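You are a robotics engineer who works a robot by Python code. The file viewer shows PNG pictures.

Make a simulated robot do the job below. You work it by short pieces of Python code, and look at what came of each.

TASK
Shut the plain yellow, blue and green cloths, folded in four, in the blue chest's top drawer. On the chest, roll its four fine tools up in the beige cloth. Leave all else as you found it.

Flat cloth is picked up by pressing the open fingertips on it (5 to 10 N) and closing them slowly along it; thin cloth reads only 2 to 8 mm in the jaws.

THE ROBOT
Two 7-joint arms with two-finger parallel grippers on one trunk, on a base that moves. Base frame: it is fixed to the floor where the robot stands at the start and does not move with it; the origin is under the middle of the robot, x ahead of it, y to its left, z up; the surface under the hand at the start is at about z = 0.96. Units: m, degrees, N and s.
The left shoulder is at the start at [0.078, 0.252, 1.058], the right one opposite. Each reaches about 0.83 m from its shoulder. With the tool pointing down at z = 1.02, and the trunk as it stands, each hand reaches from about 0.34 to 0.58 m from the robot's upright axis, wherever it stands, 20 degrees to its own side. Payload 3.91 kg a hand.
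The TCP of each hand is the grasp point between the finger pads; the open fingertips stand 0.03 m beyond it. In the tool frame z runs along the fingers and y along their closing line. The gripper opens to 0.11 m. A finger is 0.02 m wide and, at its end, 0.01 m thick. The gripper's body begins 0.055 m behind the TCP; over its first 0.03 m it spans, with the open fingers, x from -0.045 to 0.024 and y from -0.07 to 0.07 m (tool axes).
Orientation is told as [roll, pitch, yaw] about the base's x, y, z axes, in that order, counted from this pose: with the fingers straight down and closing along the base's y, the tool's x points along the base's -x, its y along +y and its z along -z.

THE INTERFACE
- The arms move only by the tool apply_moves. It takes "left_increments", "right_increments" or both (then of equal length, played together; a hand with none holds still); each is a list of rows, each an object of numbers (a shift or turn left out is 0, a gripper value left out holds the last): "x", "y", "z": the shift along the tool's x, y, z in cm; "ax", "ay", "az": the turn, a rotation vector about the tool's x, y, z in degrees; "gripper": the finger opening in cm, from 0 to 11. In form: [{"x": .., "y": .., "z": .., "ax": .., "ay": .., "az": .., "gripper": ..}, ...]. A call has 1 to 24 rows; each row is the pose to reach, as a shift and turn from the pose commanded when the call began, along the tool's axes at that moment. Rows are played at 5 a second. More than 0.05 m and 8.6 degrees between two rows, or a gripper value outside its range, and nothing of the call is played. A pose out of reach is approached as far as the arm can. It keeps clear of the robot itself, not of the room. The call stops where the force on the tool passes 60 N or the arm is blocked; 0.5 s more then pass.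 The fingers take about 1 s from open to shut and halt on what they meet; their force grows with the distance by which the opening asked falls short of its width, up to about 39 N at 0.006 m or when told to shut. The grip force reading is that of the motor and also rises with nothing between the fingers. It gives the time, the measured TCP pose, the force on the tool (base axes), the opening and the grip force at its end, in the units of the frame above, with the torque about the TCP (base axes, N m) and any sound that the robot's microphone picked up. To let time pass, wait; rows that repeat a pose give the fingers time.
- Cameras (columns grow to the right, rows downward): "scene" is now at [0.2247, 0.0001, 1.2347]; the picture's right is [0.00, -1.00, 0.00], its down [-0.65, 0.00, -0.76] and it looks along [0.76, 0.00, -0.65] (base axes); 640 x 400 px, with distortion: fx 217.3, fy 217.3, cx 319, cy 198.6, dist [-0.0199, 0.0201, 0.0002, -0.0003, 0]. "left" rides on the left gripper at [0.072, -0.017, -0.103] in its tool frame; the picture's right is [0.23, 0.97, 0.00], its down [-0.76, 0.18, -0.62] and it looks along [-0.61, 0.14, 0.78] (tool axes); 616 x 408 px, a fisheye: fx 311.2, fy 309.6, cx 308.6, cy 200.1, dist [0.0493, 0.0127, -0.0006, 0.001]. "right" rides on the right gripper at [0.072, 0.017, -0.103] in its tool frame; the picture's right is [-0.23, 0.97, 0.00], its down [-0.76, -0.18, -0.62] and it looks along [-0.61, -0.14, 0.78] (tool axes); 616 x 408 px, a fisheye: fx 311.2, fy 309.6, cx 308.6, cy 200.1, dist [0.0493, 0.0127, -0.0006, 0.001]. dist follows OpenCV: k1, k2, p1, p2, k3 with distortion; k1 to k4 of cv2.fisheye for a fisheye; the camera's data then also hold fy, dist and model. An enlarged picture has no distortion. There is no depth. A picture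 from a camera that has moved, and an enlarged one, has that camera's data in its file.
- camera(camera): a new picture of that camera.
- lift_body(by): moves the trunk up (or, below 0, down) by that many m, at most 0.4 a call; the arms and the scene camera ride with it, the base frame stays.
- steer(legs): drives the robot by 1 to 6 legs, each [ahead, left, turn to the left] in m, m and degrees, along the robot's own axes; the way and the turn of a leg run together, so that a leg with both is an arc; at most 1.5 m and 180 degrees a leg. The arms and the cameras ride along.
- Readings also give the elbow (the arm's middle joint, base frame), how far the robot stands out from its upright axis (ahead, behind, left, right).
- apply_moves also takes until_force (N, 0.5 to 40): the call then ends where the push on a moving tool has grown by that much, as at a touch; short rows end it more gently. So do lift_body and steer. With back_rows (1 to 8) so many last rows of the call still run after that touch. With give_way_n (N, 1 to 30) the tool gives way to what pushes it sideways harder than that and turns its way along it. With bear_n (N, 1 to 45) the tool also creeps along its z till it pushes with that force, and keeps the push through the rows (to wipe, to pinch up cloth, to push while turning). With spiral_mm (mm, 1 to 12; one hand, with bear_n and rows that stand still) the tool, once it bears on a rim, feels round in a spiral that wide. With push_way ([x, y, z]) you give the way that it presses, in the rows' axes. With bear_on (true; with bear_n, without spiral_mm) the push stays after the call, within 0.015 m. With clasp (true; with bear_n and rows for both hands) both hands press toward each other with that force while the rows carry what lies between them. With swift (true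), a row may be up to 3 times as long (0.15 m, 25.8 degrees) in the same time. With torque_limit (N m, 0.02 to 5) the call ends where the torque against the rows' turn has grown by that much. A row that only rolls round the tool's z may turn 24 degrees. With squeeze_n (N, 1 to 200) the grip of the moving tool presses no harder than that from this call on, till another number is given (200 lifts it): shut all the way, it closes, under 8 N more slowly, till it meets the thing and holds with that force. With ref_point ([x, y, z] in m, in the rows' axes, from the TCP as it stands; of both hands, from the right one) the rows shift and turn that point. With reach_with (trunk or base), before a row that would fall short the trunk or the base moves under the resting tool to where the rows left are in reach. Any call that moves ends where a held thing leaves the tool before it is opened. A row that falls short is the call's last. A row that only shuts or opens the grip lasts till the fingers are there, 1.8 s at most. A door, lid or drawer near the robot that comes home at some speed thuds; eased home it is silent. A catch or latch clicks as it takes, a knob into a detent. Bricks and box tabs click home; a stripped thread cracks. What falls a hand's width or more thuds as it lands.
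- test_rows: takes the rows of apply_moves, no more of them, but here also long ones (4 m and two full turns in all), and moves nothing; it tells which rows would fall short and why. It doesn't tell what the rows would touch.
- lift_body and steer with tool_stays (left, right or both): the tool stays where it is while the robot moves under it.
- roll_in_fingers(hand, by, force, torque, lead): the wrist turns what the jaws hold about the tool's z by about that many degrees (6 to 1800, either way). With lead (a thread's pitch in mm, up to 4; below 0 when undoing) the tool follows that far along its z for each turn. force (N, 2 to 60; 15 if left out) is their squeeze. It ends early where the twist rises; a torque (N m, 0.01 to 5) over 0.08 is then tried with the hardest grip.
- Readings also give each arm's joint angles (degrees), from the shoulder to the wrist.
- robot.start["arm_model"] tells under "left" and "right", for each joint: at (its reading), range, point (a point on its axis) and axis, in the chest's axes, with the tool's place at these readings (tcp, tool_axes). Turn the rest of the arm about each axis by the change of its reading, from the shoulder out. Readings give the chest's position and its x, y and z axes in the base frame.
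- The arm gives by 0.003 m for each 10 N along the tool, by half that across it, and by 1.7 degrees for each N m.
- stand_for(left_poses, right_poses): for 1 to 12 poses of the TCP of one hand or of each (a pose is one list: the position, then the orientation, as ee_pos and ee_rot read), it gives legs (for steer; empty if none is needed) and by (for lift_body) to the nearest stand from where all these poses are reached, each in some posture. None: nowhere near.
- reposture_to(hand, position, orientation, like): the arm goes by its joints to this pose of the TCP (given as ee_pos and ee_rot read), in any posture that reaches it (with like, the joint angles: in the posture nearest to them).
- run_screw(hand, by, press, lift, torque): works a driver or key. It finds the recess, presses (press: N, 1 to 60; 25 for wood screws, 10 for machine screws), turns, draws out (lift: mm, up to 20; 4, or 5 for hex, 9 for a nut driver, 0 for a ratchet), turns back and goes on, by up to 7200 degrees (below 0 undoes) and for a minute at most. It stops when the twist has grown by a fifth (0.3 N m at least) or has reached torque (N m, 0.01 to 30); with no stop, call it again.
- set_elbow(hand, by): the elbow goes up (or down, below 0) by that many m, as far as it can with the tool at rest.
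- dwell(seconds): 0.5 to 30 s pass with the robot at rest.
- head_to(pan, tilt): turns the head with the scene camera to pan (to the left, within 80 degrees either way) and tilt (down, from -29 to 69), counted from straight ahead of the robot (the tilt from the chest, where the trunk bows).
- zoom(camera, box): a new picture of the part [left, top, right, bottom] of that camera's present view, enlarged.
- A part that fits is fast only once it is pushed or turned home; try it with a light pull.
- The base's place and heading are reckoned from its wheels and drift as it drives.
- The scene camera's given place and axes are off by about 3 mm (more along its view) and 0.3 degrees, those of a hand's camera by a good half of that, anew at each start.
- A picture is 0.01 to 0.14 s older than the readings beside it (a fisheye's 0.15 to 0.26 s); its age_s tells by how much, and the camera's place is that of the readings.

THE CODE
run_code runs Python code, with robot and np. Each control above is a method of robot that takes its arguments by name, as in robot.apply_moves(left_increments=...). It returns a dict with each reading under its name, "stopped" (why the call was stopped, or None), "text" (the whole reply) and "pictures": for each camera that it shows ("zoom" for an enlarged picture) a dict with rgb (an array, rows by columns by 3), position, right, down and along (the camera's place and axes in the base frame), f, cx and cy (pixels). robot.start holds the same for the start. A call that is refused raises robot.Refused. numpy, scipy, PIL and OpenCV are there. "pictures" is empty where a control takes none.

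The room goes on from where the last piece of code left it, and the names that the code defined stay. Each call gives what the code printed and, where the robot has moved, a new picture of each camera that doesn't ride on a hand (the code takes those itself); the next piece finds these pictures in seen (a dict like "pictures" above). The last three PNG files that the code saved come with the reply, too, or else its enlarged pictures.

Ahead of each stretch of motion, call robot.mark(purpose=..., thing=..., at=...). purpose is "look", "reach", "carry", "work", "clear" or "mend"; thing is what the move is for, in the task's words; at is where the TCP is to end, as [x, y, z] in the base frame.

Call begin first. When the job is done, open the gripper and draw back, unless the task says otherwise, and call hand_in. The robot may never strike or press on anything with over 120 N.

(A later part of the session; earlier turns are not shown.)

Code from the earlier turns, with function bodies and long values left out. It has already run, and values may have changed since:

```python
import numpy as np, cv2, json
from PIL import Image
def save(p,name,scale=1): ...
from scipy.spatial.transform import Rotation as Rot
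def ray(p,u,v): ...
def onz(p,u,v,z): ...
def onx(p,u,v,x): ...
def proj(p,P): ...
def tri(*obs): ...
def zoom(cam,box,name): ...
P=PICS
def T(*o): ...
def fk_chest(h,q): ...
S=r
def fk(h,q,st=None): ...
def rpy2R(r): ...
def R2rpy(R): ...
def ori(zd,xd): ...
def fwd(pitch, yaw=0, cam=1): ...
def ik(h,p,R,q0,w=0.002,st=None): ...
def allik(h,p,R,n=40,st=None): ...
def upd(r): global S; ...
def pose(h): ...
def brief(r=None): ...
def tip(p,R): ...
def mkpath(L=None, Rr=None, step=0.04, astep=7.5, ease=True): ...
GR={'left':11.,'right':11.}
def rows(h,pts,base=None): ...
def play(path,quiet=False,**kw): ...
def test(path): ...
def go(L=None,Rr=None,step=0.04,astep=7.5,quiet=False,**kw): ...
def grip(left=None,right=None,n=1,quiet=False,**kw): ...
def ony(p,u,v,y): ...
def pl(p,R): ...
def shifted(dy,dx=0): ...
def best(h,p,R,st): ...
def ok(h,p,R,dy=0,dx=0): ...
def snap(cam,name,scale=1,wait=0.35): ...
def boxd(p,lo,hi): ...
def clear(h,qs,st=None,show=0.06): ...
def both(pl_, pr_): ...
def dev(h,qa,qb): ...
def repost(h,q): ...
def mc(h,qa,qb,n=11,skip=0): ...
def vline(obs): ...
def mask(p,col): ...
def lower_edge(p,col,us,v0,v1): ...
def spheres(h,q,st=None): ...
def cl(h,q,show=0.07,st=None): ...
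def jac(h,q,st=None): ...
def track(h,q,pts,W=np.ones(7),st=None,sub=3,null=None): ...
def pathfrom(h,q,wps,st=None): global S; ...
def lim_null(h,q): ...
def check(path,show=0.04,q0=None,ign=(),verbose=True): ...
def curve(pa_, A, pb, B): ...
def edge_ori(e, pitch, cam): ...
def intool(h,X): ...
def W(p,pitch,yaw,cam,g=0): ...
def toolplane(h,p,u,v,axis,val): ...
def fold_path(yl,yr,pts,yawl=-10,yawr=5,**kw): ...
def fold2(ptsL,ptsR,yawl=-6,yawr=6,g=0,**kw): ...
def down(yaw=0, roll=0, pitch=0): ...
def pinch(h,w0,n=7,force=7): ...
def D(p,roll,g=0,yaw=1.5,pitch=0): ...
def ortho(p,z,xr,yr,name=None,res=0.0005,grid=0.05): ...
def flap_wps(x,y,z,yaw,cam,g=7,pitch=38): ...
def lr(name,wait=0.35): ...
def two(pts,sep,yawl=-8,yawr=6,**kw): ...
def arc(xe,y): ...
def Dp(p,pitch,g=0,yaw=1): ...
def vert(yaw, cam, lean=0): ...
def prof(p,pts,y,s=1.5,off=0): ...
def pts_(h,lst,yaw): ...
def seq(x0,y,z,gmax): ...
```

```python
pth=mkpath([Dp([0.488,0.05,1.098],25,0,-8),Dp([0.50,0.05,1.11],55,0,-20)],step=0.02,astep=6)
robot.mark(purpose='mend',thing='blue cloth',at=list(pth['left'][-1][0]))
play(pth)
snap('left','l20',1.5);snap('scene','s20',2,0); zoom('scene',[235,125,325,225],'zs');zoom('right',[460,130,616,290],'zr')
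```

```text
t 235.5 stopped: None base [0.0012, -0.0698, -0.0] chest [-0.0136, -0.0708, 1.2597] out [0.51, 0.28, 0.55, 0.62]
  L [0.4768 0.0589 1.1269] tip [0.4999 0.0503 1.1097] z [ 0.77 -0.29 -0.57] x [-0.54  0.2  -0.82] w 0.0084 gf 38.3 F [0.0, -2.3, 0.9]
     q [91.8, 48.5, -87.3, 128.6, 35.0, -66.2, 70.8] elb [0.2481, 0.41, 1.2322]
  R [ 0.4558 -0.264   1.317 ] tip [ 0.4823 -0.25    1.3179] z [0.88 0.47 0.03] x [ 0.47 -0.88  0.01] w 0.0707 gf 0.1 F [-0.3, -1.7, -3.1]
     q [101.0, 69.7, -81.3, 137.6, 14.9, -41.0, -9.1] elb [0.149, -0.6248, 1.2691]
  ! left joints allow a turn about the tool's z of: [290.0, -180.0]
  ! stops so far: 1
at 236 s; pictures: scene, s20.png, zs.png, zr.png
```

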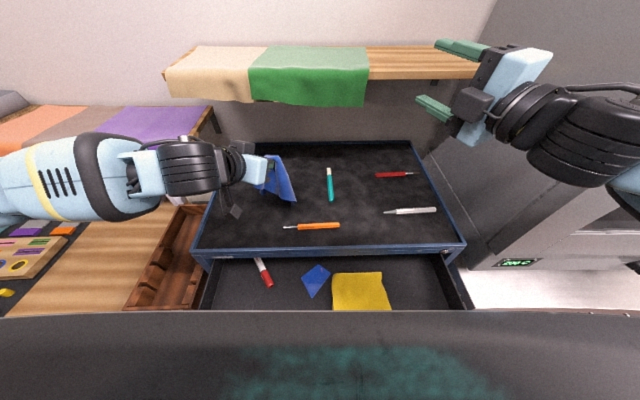

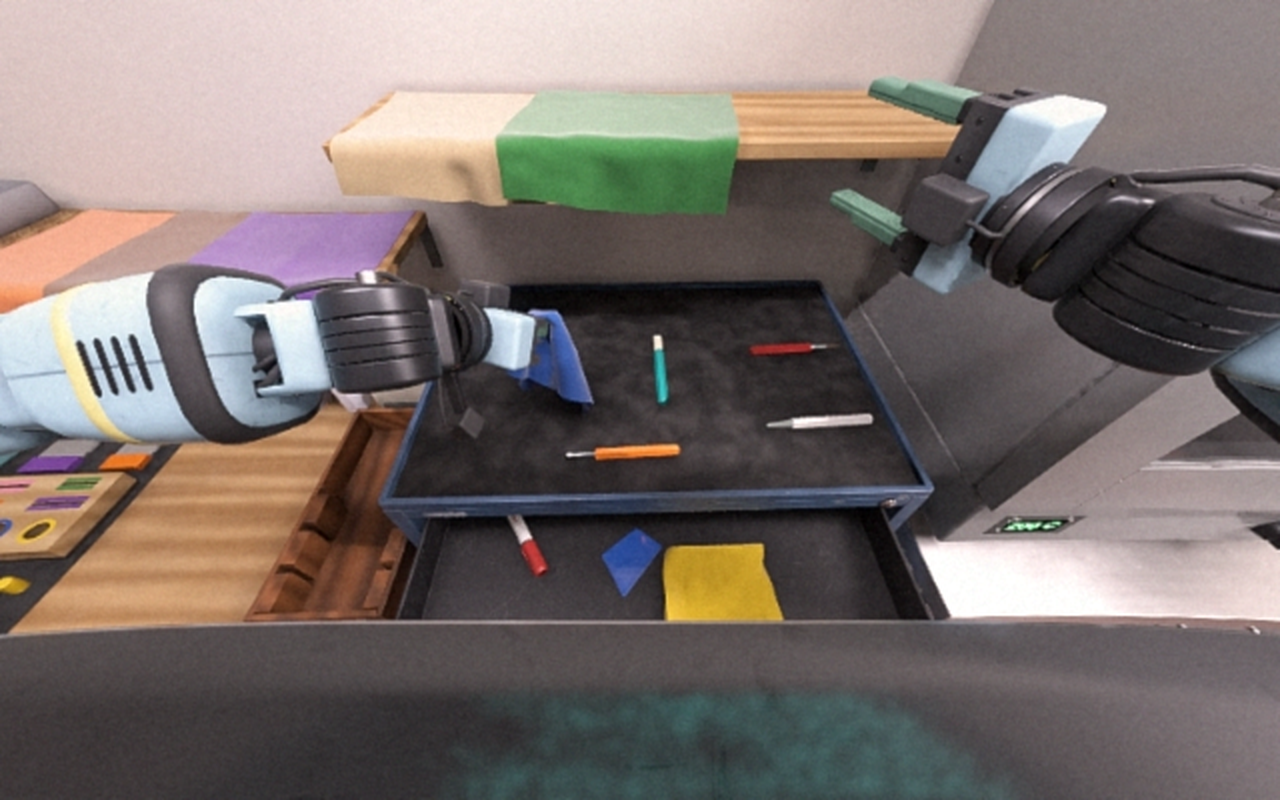

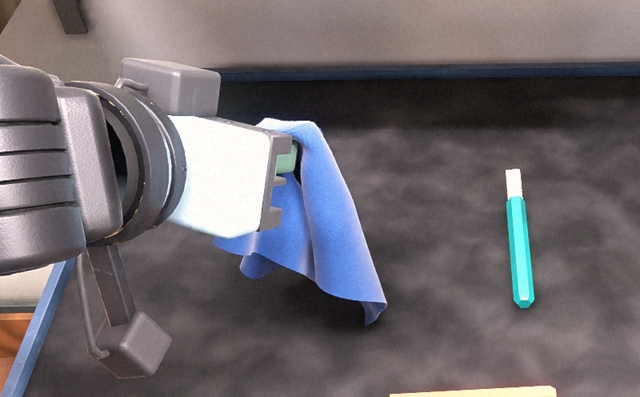

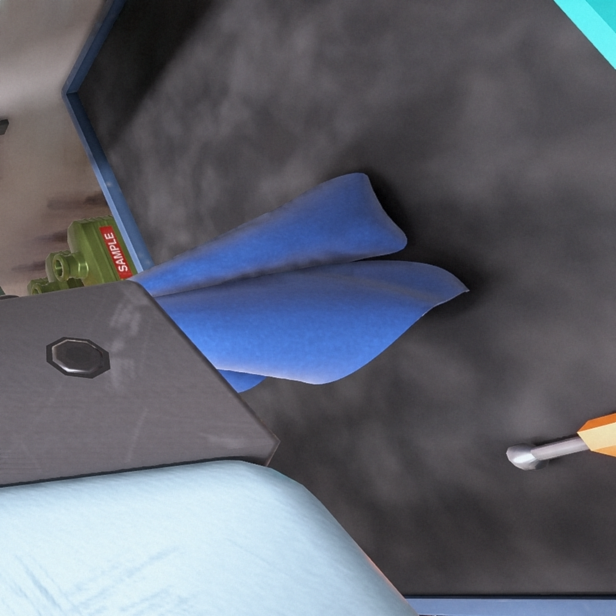

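View /tmp/l20.png

```text
The path /tmp/l20.png does not exist. Please provide a valid path.
```

```python
import os;print(os.getcwd())
snap('left','l20',1.5,0);snap('right','r20',1.5,0)
```

```text
/workdir/runs/start0
at 236 s; pictures: l20.png, r20.png
```

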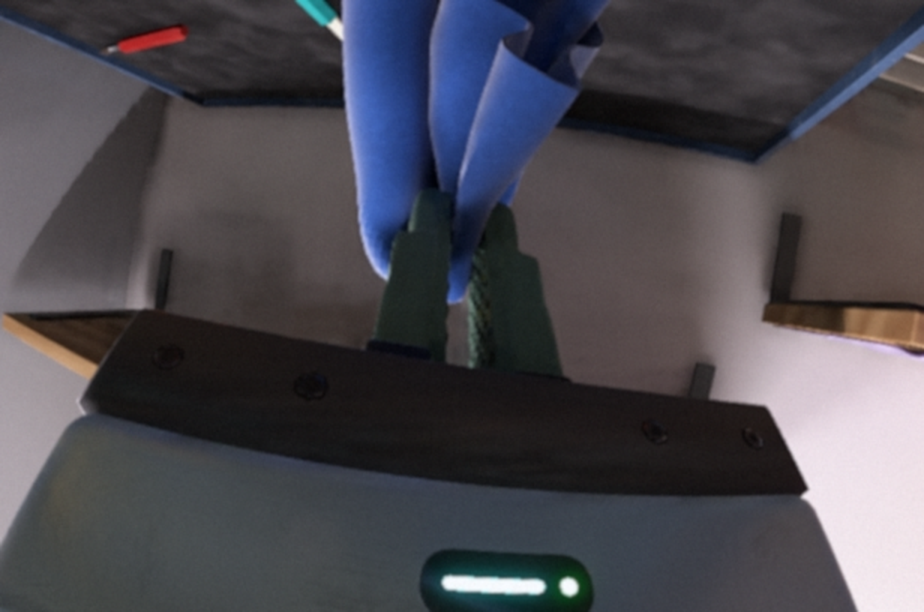

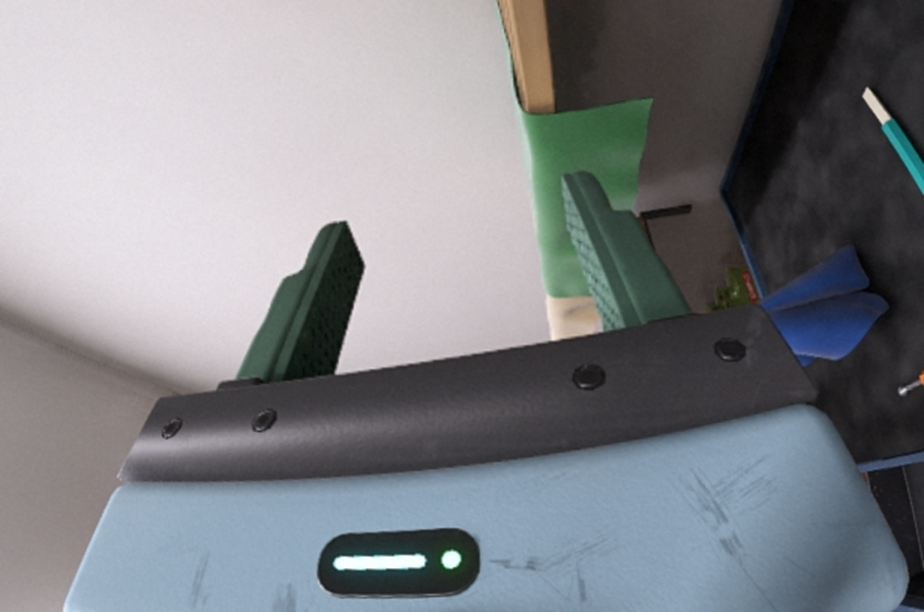

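```python
zoom('left',[260,110,360,220],'zl');zoom('left',[220,0,420,140],'zl2')
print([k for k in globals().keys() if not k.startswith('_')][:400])
print(list(P.keys()))
```

```text
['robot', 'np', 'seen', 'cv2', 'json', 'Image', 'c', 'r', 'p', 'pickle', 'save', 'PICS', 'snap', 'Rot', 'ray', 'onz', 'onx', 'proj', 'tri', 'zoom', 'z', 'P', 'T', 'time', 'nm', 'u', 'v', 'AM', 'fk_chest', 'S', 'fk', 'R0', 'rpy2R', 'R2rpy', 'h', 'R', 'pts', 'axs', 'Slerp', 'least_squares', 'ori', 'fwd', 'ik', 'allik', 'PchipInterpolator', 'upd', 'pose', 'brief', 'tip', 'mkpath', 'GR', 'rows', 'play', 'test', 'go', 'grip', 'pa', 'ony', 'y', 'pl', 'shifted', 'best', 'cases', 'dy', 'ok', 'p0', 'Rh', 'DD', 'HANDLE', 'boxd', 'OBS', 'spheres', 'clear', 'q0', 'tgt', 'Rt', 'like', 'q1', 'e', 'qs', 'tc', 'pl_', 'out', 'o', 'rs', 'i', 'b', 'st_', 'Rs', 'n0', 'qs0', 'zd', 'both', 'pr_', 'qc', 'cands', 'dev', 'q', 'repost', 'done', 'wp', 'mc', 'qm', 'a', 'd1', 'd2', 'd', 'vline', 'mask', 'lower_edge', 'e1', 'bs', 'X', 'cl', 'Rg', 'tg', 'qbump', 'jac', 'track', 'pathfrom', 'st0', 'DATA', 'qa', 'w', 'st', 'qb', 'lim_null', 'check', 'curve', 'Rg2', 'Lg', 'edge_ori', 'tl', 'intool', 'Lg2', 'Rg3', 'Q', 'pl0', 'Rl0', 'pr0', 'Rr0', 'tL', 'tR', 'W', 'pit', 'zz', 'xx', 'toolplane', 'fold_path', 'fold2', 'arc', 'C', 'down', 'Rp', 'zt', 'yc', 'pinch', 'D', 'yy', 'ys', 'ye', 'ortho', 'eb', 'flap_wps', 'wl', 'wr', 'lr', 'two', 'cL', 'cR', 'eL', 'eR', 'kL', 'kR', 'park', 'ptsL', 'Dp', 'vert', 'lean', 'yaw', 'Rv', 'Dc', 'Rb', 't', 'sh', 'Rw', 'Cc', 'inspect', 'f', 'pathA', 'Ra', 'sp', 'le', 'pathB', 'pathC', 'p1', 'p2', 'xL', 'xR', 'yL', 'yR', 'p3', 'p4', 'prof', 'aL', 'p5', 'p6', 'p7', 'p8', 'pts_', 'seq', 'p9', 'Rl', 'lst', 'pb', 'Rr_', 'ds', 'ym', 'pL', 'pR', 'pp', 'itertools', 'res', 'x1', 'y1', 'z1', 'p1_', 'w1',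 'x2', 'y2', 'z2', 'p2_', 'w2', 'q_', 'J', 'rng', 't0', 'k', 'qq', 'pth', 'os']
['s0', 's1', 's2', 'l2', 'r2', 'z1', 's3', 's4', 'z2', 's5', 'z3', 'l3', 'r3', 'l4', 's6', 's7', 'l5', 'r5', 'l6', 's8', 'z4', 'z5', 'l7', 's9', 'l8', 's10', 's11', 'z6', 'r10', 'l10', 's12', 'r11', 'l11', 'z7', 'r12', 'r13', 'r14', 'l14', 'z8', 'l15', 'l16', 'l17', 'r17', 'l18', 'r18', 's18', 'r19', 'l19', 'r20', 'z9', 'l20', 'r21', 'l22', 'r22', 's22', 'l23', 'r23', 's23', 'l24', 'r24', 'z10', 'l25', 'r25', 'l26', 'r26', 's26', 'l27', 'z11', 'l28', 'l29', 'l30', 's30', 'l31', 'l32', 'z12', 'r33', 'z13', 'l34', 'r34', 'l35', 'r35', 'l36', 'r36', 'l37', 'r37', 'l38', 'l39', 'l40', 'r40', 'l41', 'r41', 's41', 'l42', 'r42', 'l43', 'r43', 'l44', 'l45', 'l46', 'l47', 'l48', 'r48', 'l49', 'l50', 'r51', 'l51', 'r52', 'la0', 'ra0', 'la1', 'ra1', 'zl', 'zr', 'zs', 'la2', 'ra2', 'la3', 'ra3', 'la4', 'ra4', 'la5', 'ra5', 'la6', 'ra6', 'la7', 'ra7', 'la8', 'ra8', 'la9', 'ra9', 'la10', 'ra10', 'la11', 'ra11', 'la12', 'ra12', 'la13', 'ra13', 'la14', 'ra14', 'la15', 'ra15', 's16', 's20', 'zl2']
at 236 s; pictures: zl.png, zl2.png
```

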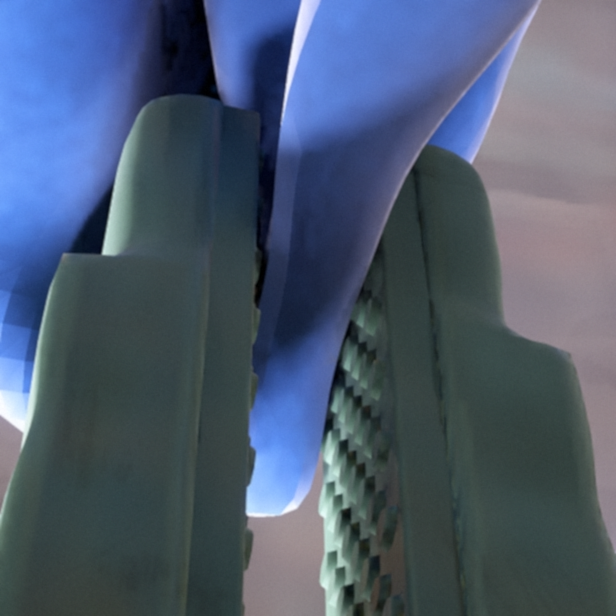

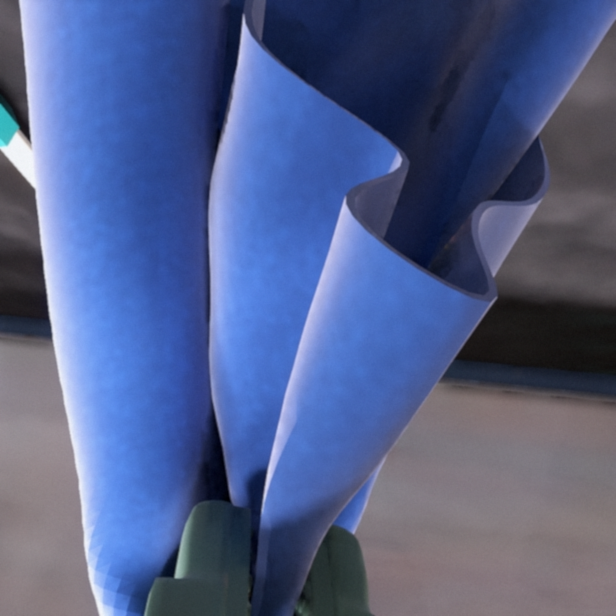

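```python
def sheet(names,fn,cols=2):
    ims=[cv2.putText(cv2.resize(P[n]['rgb'],(616,408)).copy(),n,(5,20),0,0.7,(255,255,0),2) for n in names]
    while len(ims)%cols: ims.append(ims[0]*0)
    Image.fromarray(np.vstack([np.hstack(ims[i:i+cols]) for i in range(0,len(ims),cols)])).save(fn+'.png')
sheet(['l27','z11','l28','l29','l30','l31'],'old1');sheet(['l43','l44','l45','l46','l47','l48'],'old2')
```

```text
at 236 s; pictures: old1.png, old2.png
```

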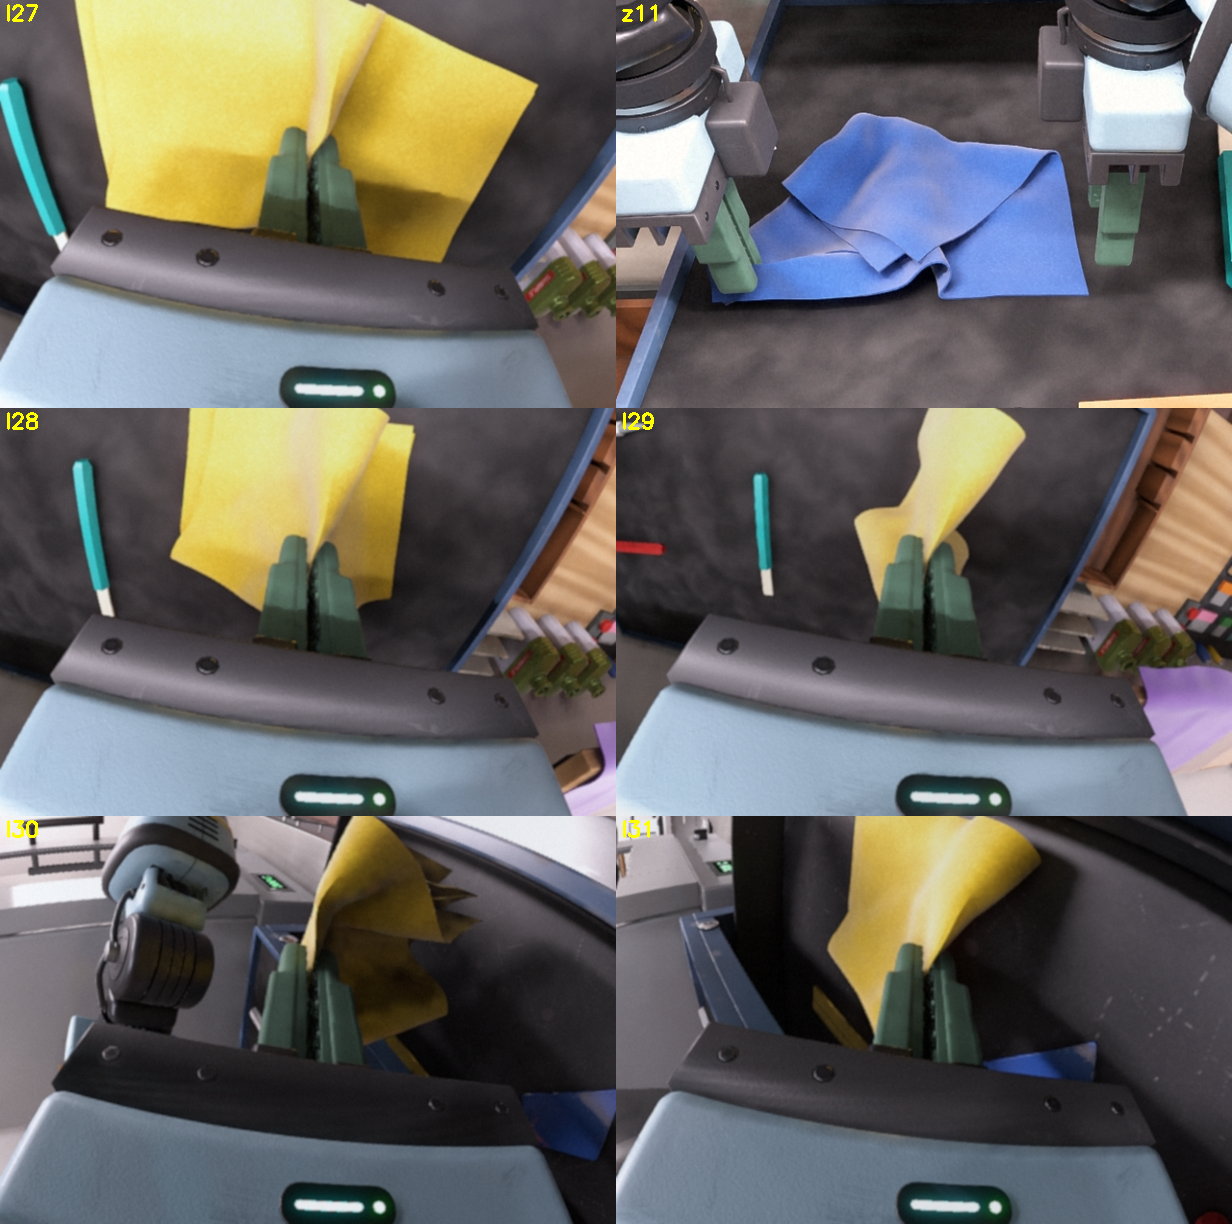

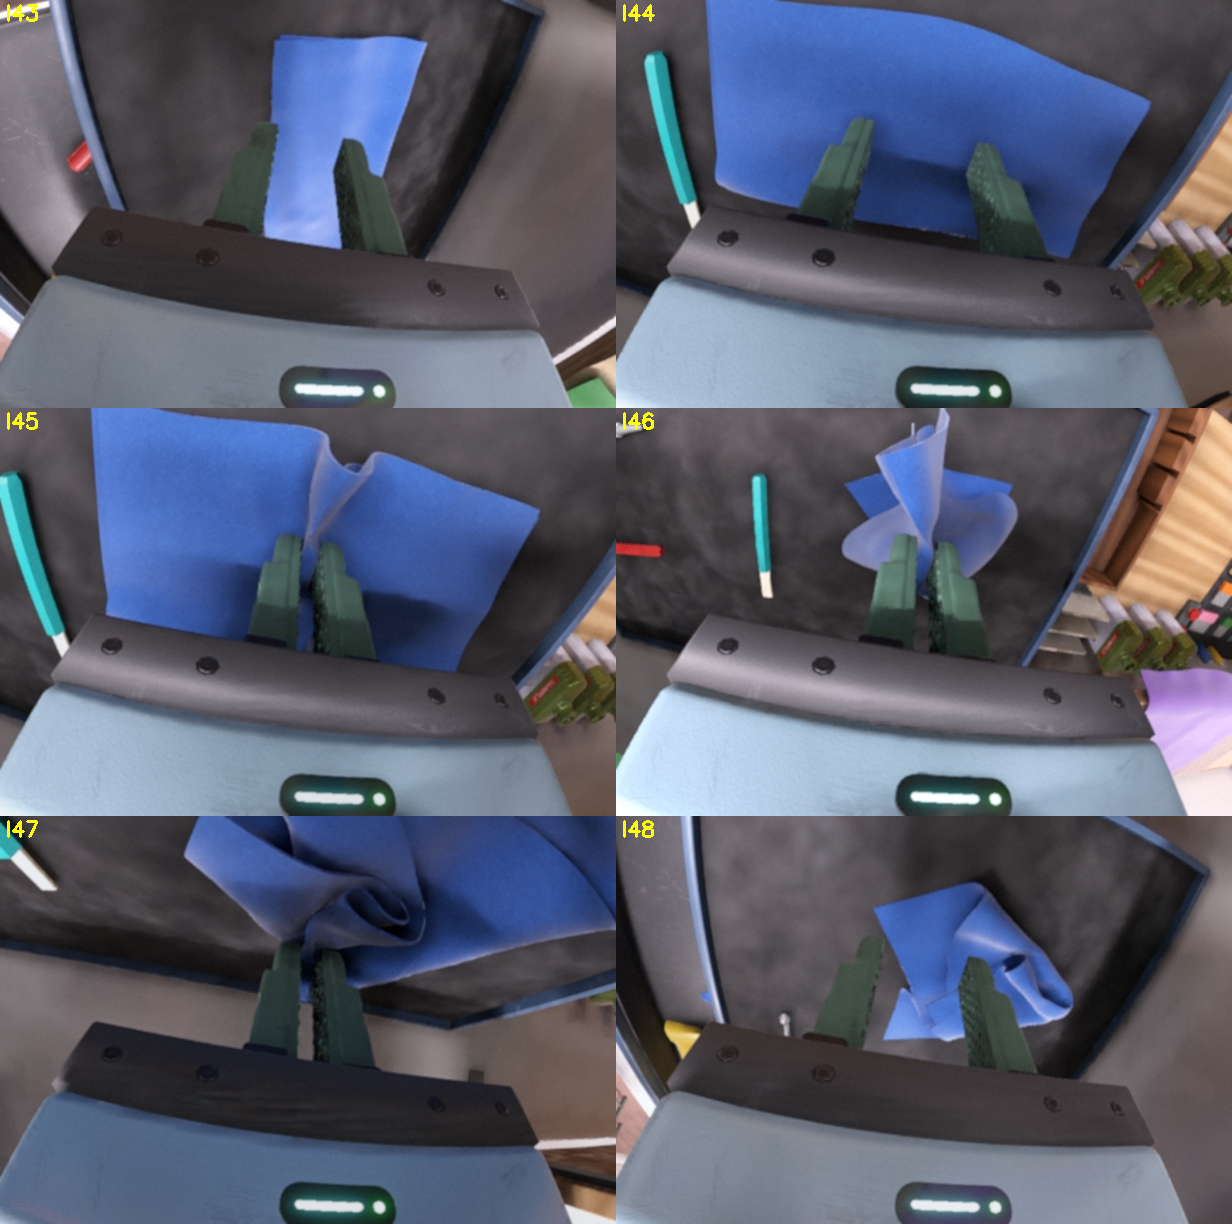

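```python
pth=mkpath([Dp([0.485,0.06,1.16],50,0,-18),Dp([0.47,0.07,1.205],45,0,-15)],step=0.025,astep=6)
c,q=check(pth);test(pth)
if c>0.015:
    robot.mark(purpose='mend',thing='blue cloth',at=list(pth['left'][-1][0]))
    play(pth)
    snap('scene','s21',2,0.8);snap('right','r21',1.5,0); zoom('scene',[215,115,325,225],'zs')
```

```text
left 6 rows; end q [107.  47. -80. 127.  64. -81.  67.] elbow [0.25  0.405 1.301] err 0.0 min|j6| 68.0 max j4 129.0 {}
6 rows: every row is in reach
t 237.6 stopped: None base [0.0012, -0.0698, -0.0] chest [-0.0137, -0.0709, 1.2597] out [0.49, 0.28, 0.54, 0.62]
  L [0.4495 0.0748 1.2262] tip [0.47   0.0694 1.205 ] z [ 0.68 -0.18 -0.71] x [-0.68  0.18 -0.71] w 0.0084 gf 37.7 F [0.5, -1.7, 1.0]
     q [106.7, 46.9, -79.2, 127.5, 64.0, -81.7, 66.9] elb [0.2511, 0.404, 1.3001]
  R [ 0.4557 -0.2641  1.3168] tip [ 0.4822 -0.2501  1.3176] z [0.88 0.47 0.03] x [ 0.47 -0.88  0.01] w 0.0707 gf 0.0 F [-0.4, -1.7, -3.3]
     q [101.0, 69.7, -81.3, 137.6, 14.9, -41.0, -9.0] elb [0.149, -0.6248, 1.2691]
  ! left joints allow a turn about the tool's z of: [250.0, -110.0]
  ! stops so far: 1
at 239 s; pictures: scene, s21.png, r21.png, zs.png
```

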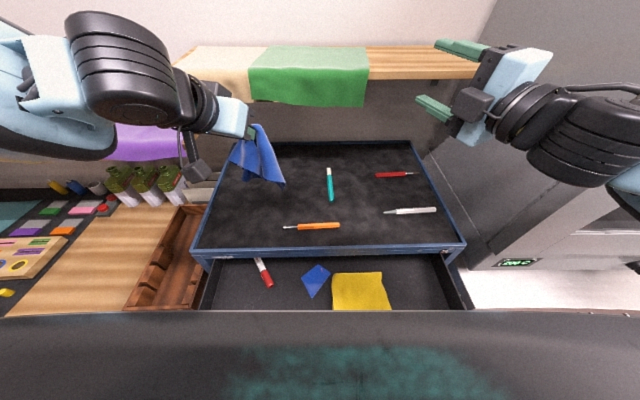

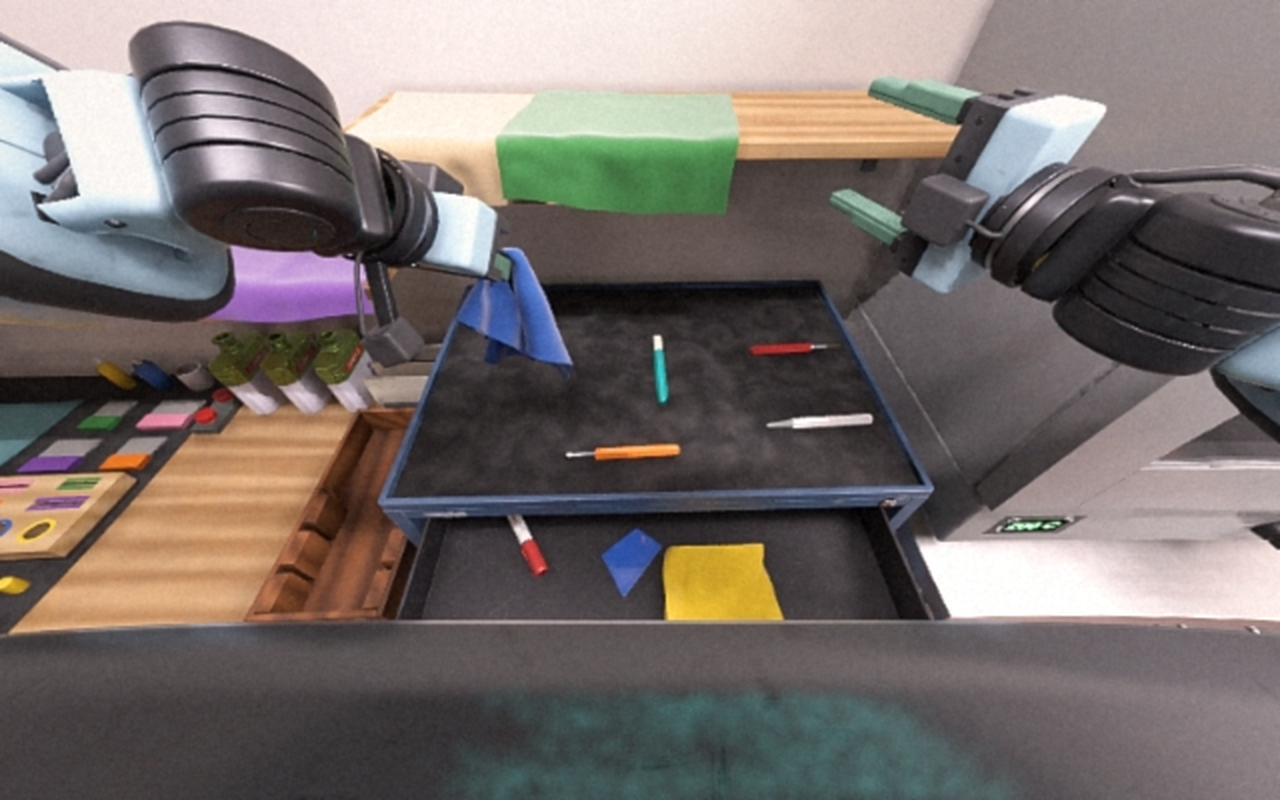

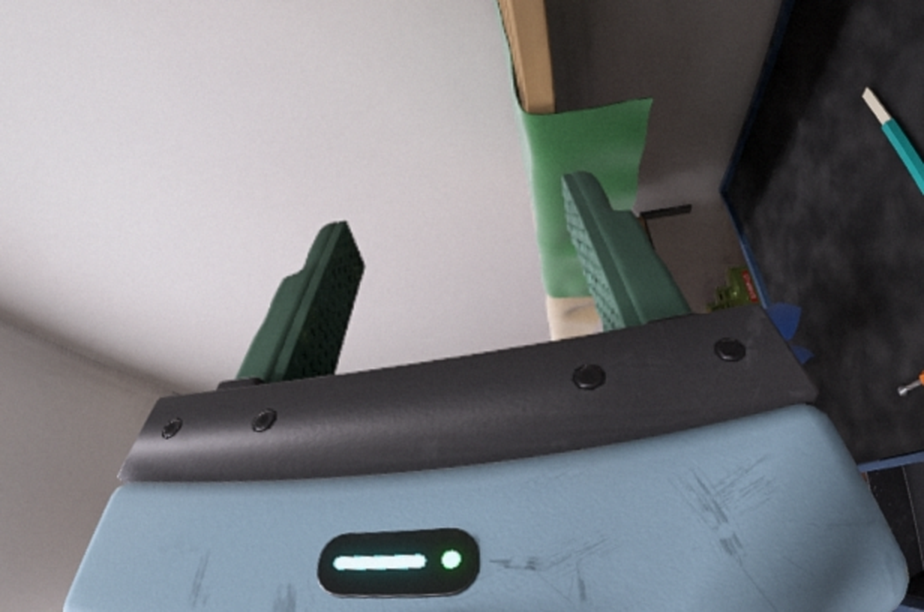

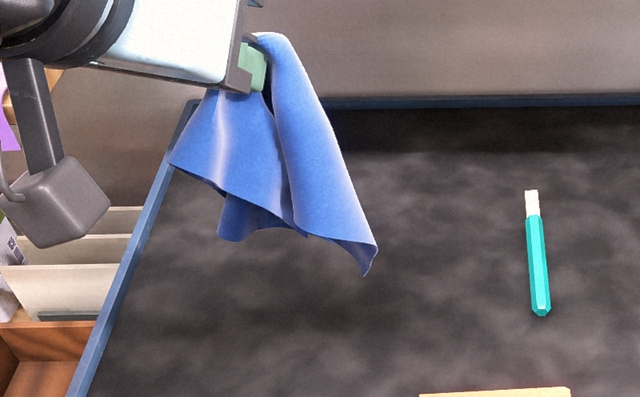

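```python
zoom('right',[490,180,570,260],'zr');snap('left','l21',1.5,0)
print(T(('zs',363,277,1),('r21',813,356,1.5)))
```

```text
(array([0.4675, 0.0225, 1.0537]), [0.0034, 0.0034])
at 239 s; pictures: zr.png, l21.png
```

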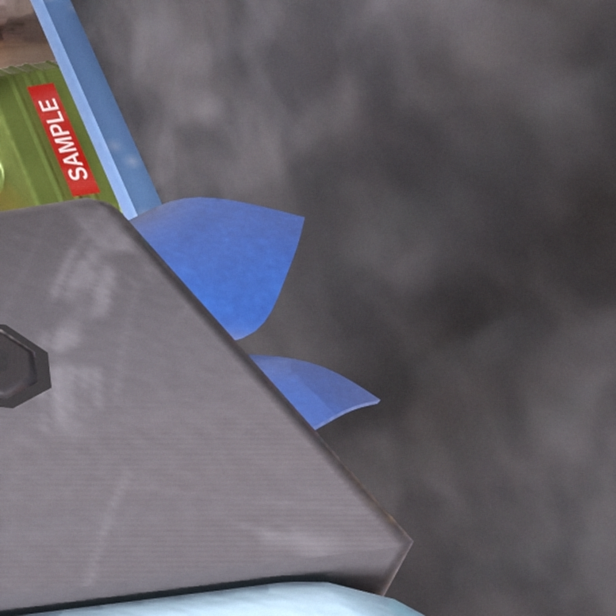

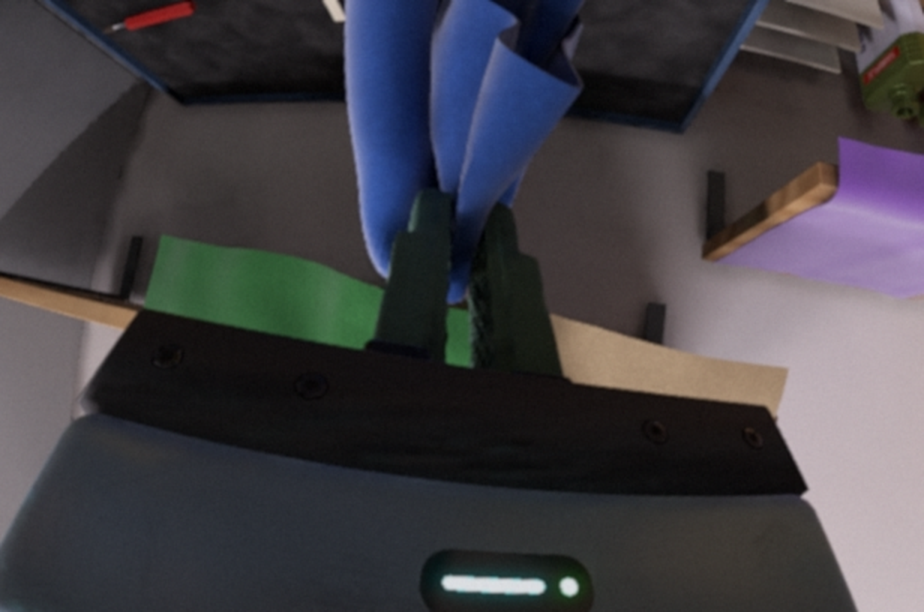

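```python
def hz(yaw,pitch=0,camup=-1,roll=0):
    # fingers along heading yaw, pitched up; closing level; camera below (-1) or above (1)
    a=np.radians(pitch);z=[np.cos(a),0,np.sin(a)];x=camup*np.array([-np.sin(a),0,np.cos(a)])
    return Rot.from_euler('z',yaw,degrees=True).as_matrix()@ori(z,x)@Rot.from_euler('z',roll,degrees=True).as_matrix()
def H(p,yaw,pitch=0,g=0,camup=-1,roll=0):
    R=hz(yaw,pitch,camup,roll);return (tip(p,R),R,g)
pL=mkpath([Dp([0.475,0.04,1.29],45,0,-15)],step=0.02)
Cn=np.array([0.4725,-0.007,1.139])
Rg=hz(55,12)
pR=mkpath(None,[H([0.46,-0.19,1.21],42,5,5.5,roll=45),H(Cn+[0,0,0.015]-0.06*Rg[:,2],55,12,5)],step=0.035)
print(hz(28,2,roll=90).round(2),pose('right')[1].round(2))
pp=both(pL,pR);c,q=check(pp);test(pp)
```

```text
[[-0.47 -0.03  0.88]
 [ 0.88 -0.02  0.47]
 [-0.    1.    0.03]] [[ 0.47  0.03  0.88]
 [-0.88  0.01  0.47]
 [ 0.01 -1.    0.03]]
left 26 rows; end q [115.  39. -74. 118.  74. -87.  64.] elbow [0.268 0.368 1.348] err 0.0 min|j6| 82.0 max j4 127.0 {}
right 26 rows; end q [ 42.  37. -58. 123. -27. -13.  74.] elbow [ 0.179 -0.501  1.034] err 0.0 min|j6| 13.0 max j4 137.0 {}
26 rows: every row is in reach
at 239 s; pictures: scene
```

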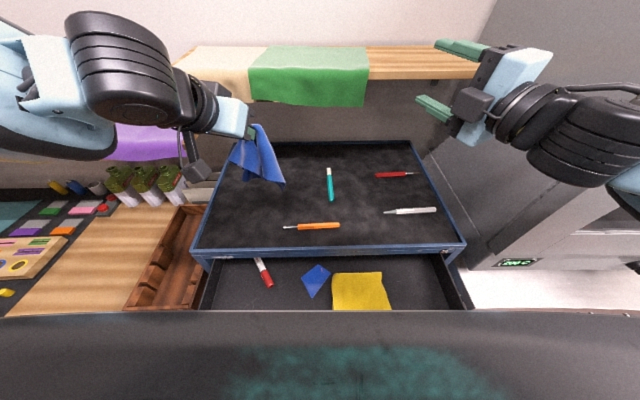

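```python
Rg=hz(48,6)
pR=mkpath(None,[H([0.46,-0.18,1.22],38,3,5.5,roll=-40),H(Cn+[0,0,0.012]-0.065*Rg[:,2],48,6,5)],step=0.035)
pp=both(pL,pR);c,q=check(pp);test(pp)
if c>0.02:
    robot.mark(purpose='reach',thing='blue cloth',at=list(pp['right'][-1][0]))
    play(pp)
    snap('scene','s22',2,0.6);snap('right','r22',1.5,0); zoom('scene',[215,80,335,200],'zs')
```

```text
left 14 rows; end q [115.  39. -74. 118.  74. -87.  64.] elbow [0.268 0.368 1.348] err 0.0 min|j6| 82.0 max j4 127.0 {}
right 14 rows; end q [ 47.  37. -63. 130. -18. -31.  67.] elbow [ 0.194 -0.504  1.048] err 0.0 min|j6| 31.0 max j4 139.0 {}
14 rows: every row is in reach
t 242.3 stopped: None base [0.0012, -0.0698, -0.0] chest [-0.0133, -0.071, 1.2595] out [0.48, 0.28, 0.51, 0.51]
  L [0.4553 0.045  1.3111] tip [0.4758 0.0396 1.2899] z [ 0.68 -0.18 -0.71] x [-0.68  0.18 -0.71] w 0.0084 gf 38.2 F [0.2, -1.6, 1.0]
     q [115.8, 38.8, -74.9, 117.5, 73.6, -87.3, 64.1] elb [0.2679, 0.3672, 1.3489]
  R [ 0.4098 -0.0769  1.1417] tip [ 0.4298 -0.0548  1.1448] z [0.67 0.74 0.1 ] x [ 0.07  0.08 -0.99] w 0.0505 gf 0.1 F [-0.9, -1.5, -3.3]
     q [47.3, 37.3, -63.2, 130.0, -18.1, -31.0, 66.4] elb [0.1949, -0.5041, 1.0482]
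  ! left joints allow a turn about the tool's z of: [240.0, -110.0]
  ! right joints allow a turn about the tool's z of: [190.0, -310.0]
  ! stops so far: 1
at 244 s; pictures: scene, s22.png, r22.png, zs.png
```

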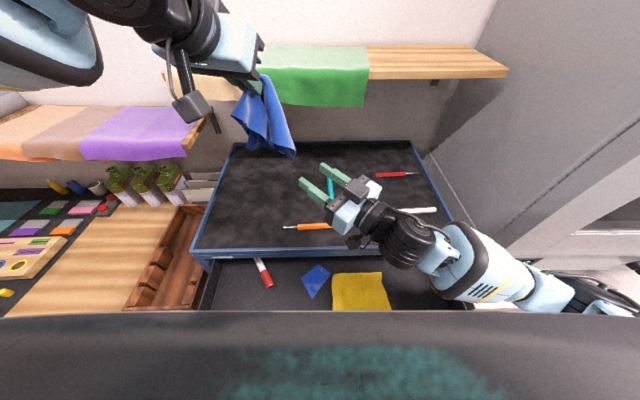

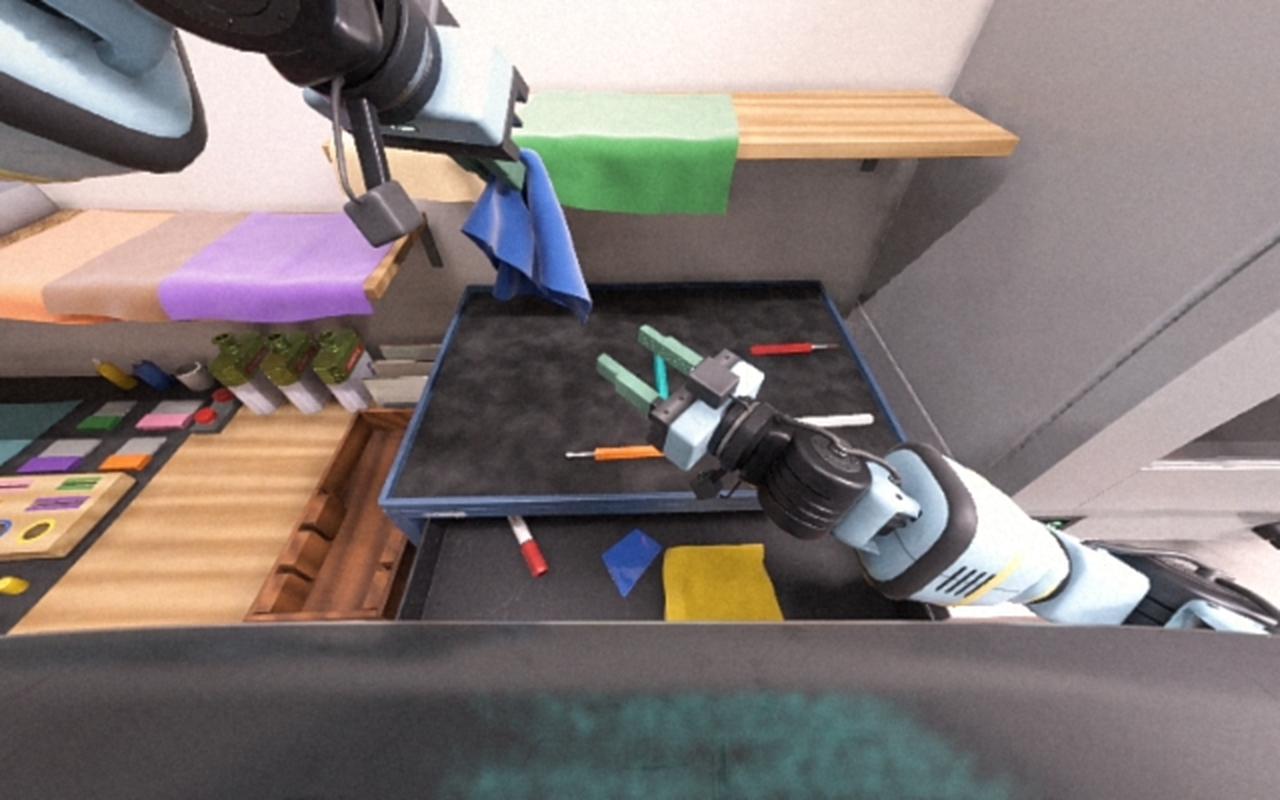

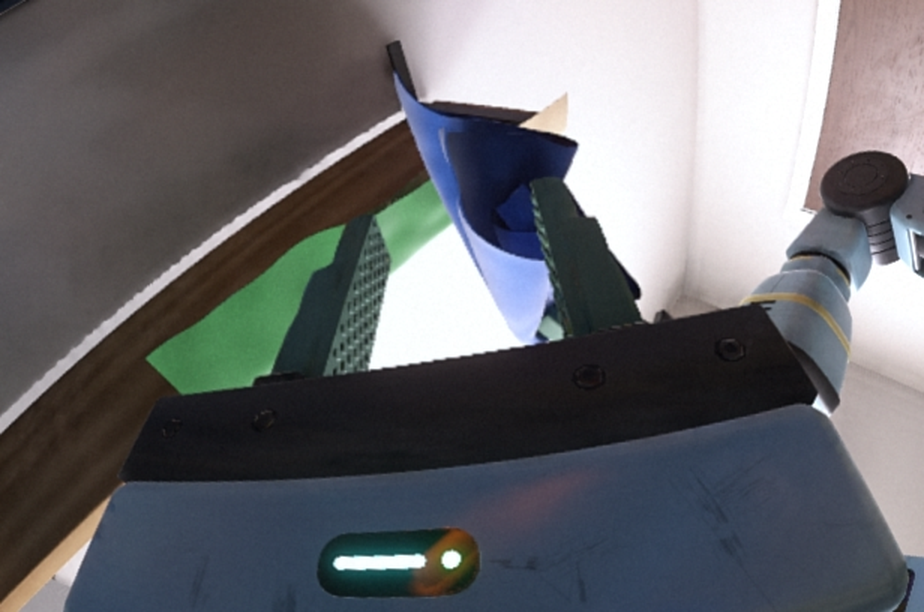

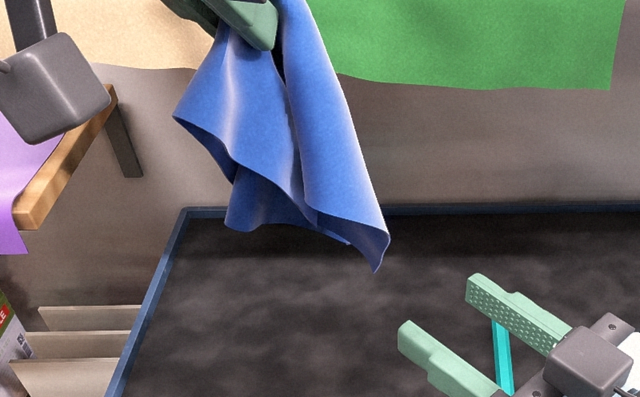

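```python
zoom('right',[240,30,410,240],'zr');zoom('scene',[262,130,306,170],'zs')
```

```text
at 244 s; pictures: zr.png, zs.png
```

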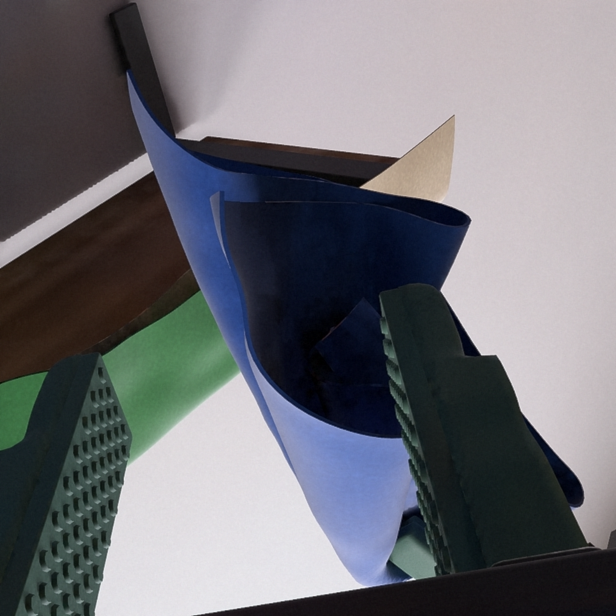

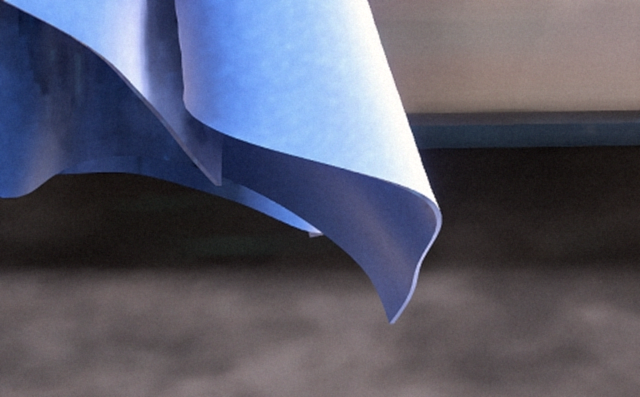

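```python
C1,e=T(('zs',393,323,1),('zr',218,192,1));print('C1',C1,e)
print('C3',T(('zs',320,234,1),('zr',126,68,1)))
print('C2',T(('zs',221,185,1),('zr',365,298,1)))
print('near edge');print(curve(P['zs'],[(410,295),(422,262),(441,218),(420,196),(380,180),(300,160),(230,137)],P['zr'],[(218,192),(222,240),(243,295),(245,345),(270,392),(320,422),(400,438)]).round(3))
print('far edge');print(curve(P['zs'],[(382,296),(365,268),(340,242),(290,213),(225,175)],P['zr'],[(218,192),(226,201),(300,201),(380,206),(440,220),(465,225)]).round(3))
```

```text
C1 [ 0.476  -0.0105  1.1353] [0.0017, 0.0017]
C3 (array([0.5298, 0.0145, 1.1193]), [0.0006, 0.0006])
C2 (array([0.4634, 0.02  , 1.1803]), [0.0008, 0.0008])
near edge
[[ 0.476 -0.014  1.142  0.   ]
 [ 0.472 -0.018  1.154  0.   ]
 [ 0.468 -0.023  1.168  0.   ]
 [ 0.473 -0.018  1.17   0.   ]
 [ 0.444 -0.015  1.195  0.   ]
 [ 0.506  0.012  1.157  0.   ]
 [ 0.517  0.027  1.157  0.003]]
far edge
[[ 0.477 -0.007  1.141  0.   ]
 [ 0.484 -0.003  1.143  0.   ]
 [ 0.489  0.003  1.147  0.   ]
 [ 0.491  0.013  1.153  0.   ]
 [ 0.495  0.027  1.16   0.   ]]
at 244 s; pictures: none, as the robot has not moved
```

```python
az=np.array([np.cos(np.radians(48)),np.sin(np.radians(48)),0])
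tg=C1+0.017*az+[0.001,-0.001,0.020]
Rg=hz(48,12)
pR=mkpath(None,[H(tg-0.035*Rg[:,2],48,10,4),H(tg,48,12,3.6)],step=0.016)
c,q=check(pR)
robot.mark(purpose='reach',thing='blue cloth',at=list(pR['right'][-1][0]))
play(pR,quiet=True)
upd(robot.apply_moves(right_increments=[{'gripper':2.4},{'gripper':1.2},{'gripper':0}]));GR['right']=0;brief()
snap('right','r23',1.5); zoom('scene',[255,120,325,185],'zs')
```

```text
right 7 rows; end q [ 48.  23. -60. 113. -25. -23.  68.] elbow [ 0.223 -0.43   1.025] err 0.0 min|j6| 23.0 max j4 128.0 {'drawer': (0.037, 'upper', 6)}
t 246.4 stopped: None base [0.0012, -0.0698, -0.0] chest [-0.0133, -0.0709, 1.2595] out [0.5, 0.28, 0.51, 0.43]
  L [0.4553 0.0453 1.3106] tip [0.4758 0.0399 1.2894] z [ 0.68 -0.18 -0.71] x [-0.68  0.18 -0.71] w 0.0084 gf 38.2 F [0.2, -1.7, 1.0]
     q [115.7, 38.9, -74.9, 117.6, 73.6, -87.3, 64.1] elb [0.268, 0.3669, 1.3479]
  R [ 0.4684 -0.0209  1.1492] tip [0.488  0.0009 1.1554] z [0.65 0.73 0.21] x [ 0.14  0.15 -0.98] w 0.0019 gf 38.6 F [-1.3, -1.5, -3.6]
     q [48.1, 23.0, -59.6, 113.3, -23.8, -22.6, 66.5] elb [0.2219, -0.429, 1.0239]
  ! right joints allow a turn about the tool's z of: [180.0, -330.0]
  ! stops so far: 1
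at 247 s; pictures: scene, r23.png, zs.png
```

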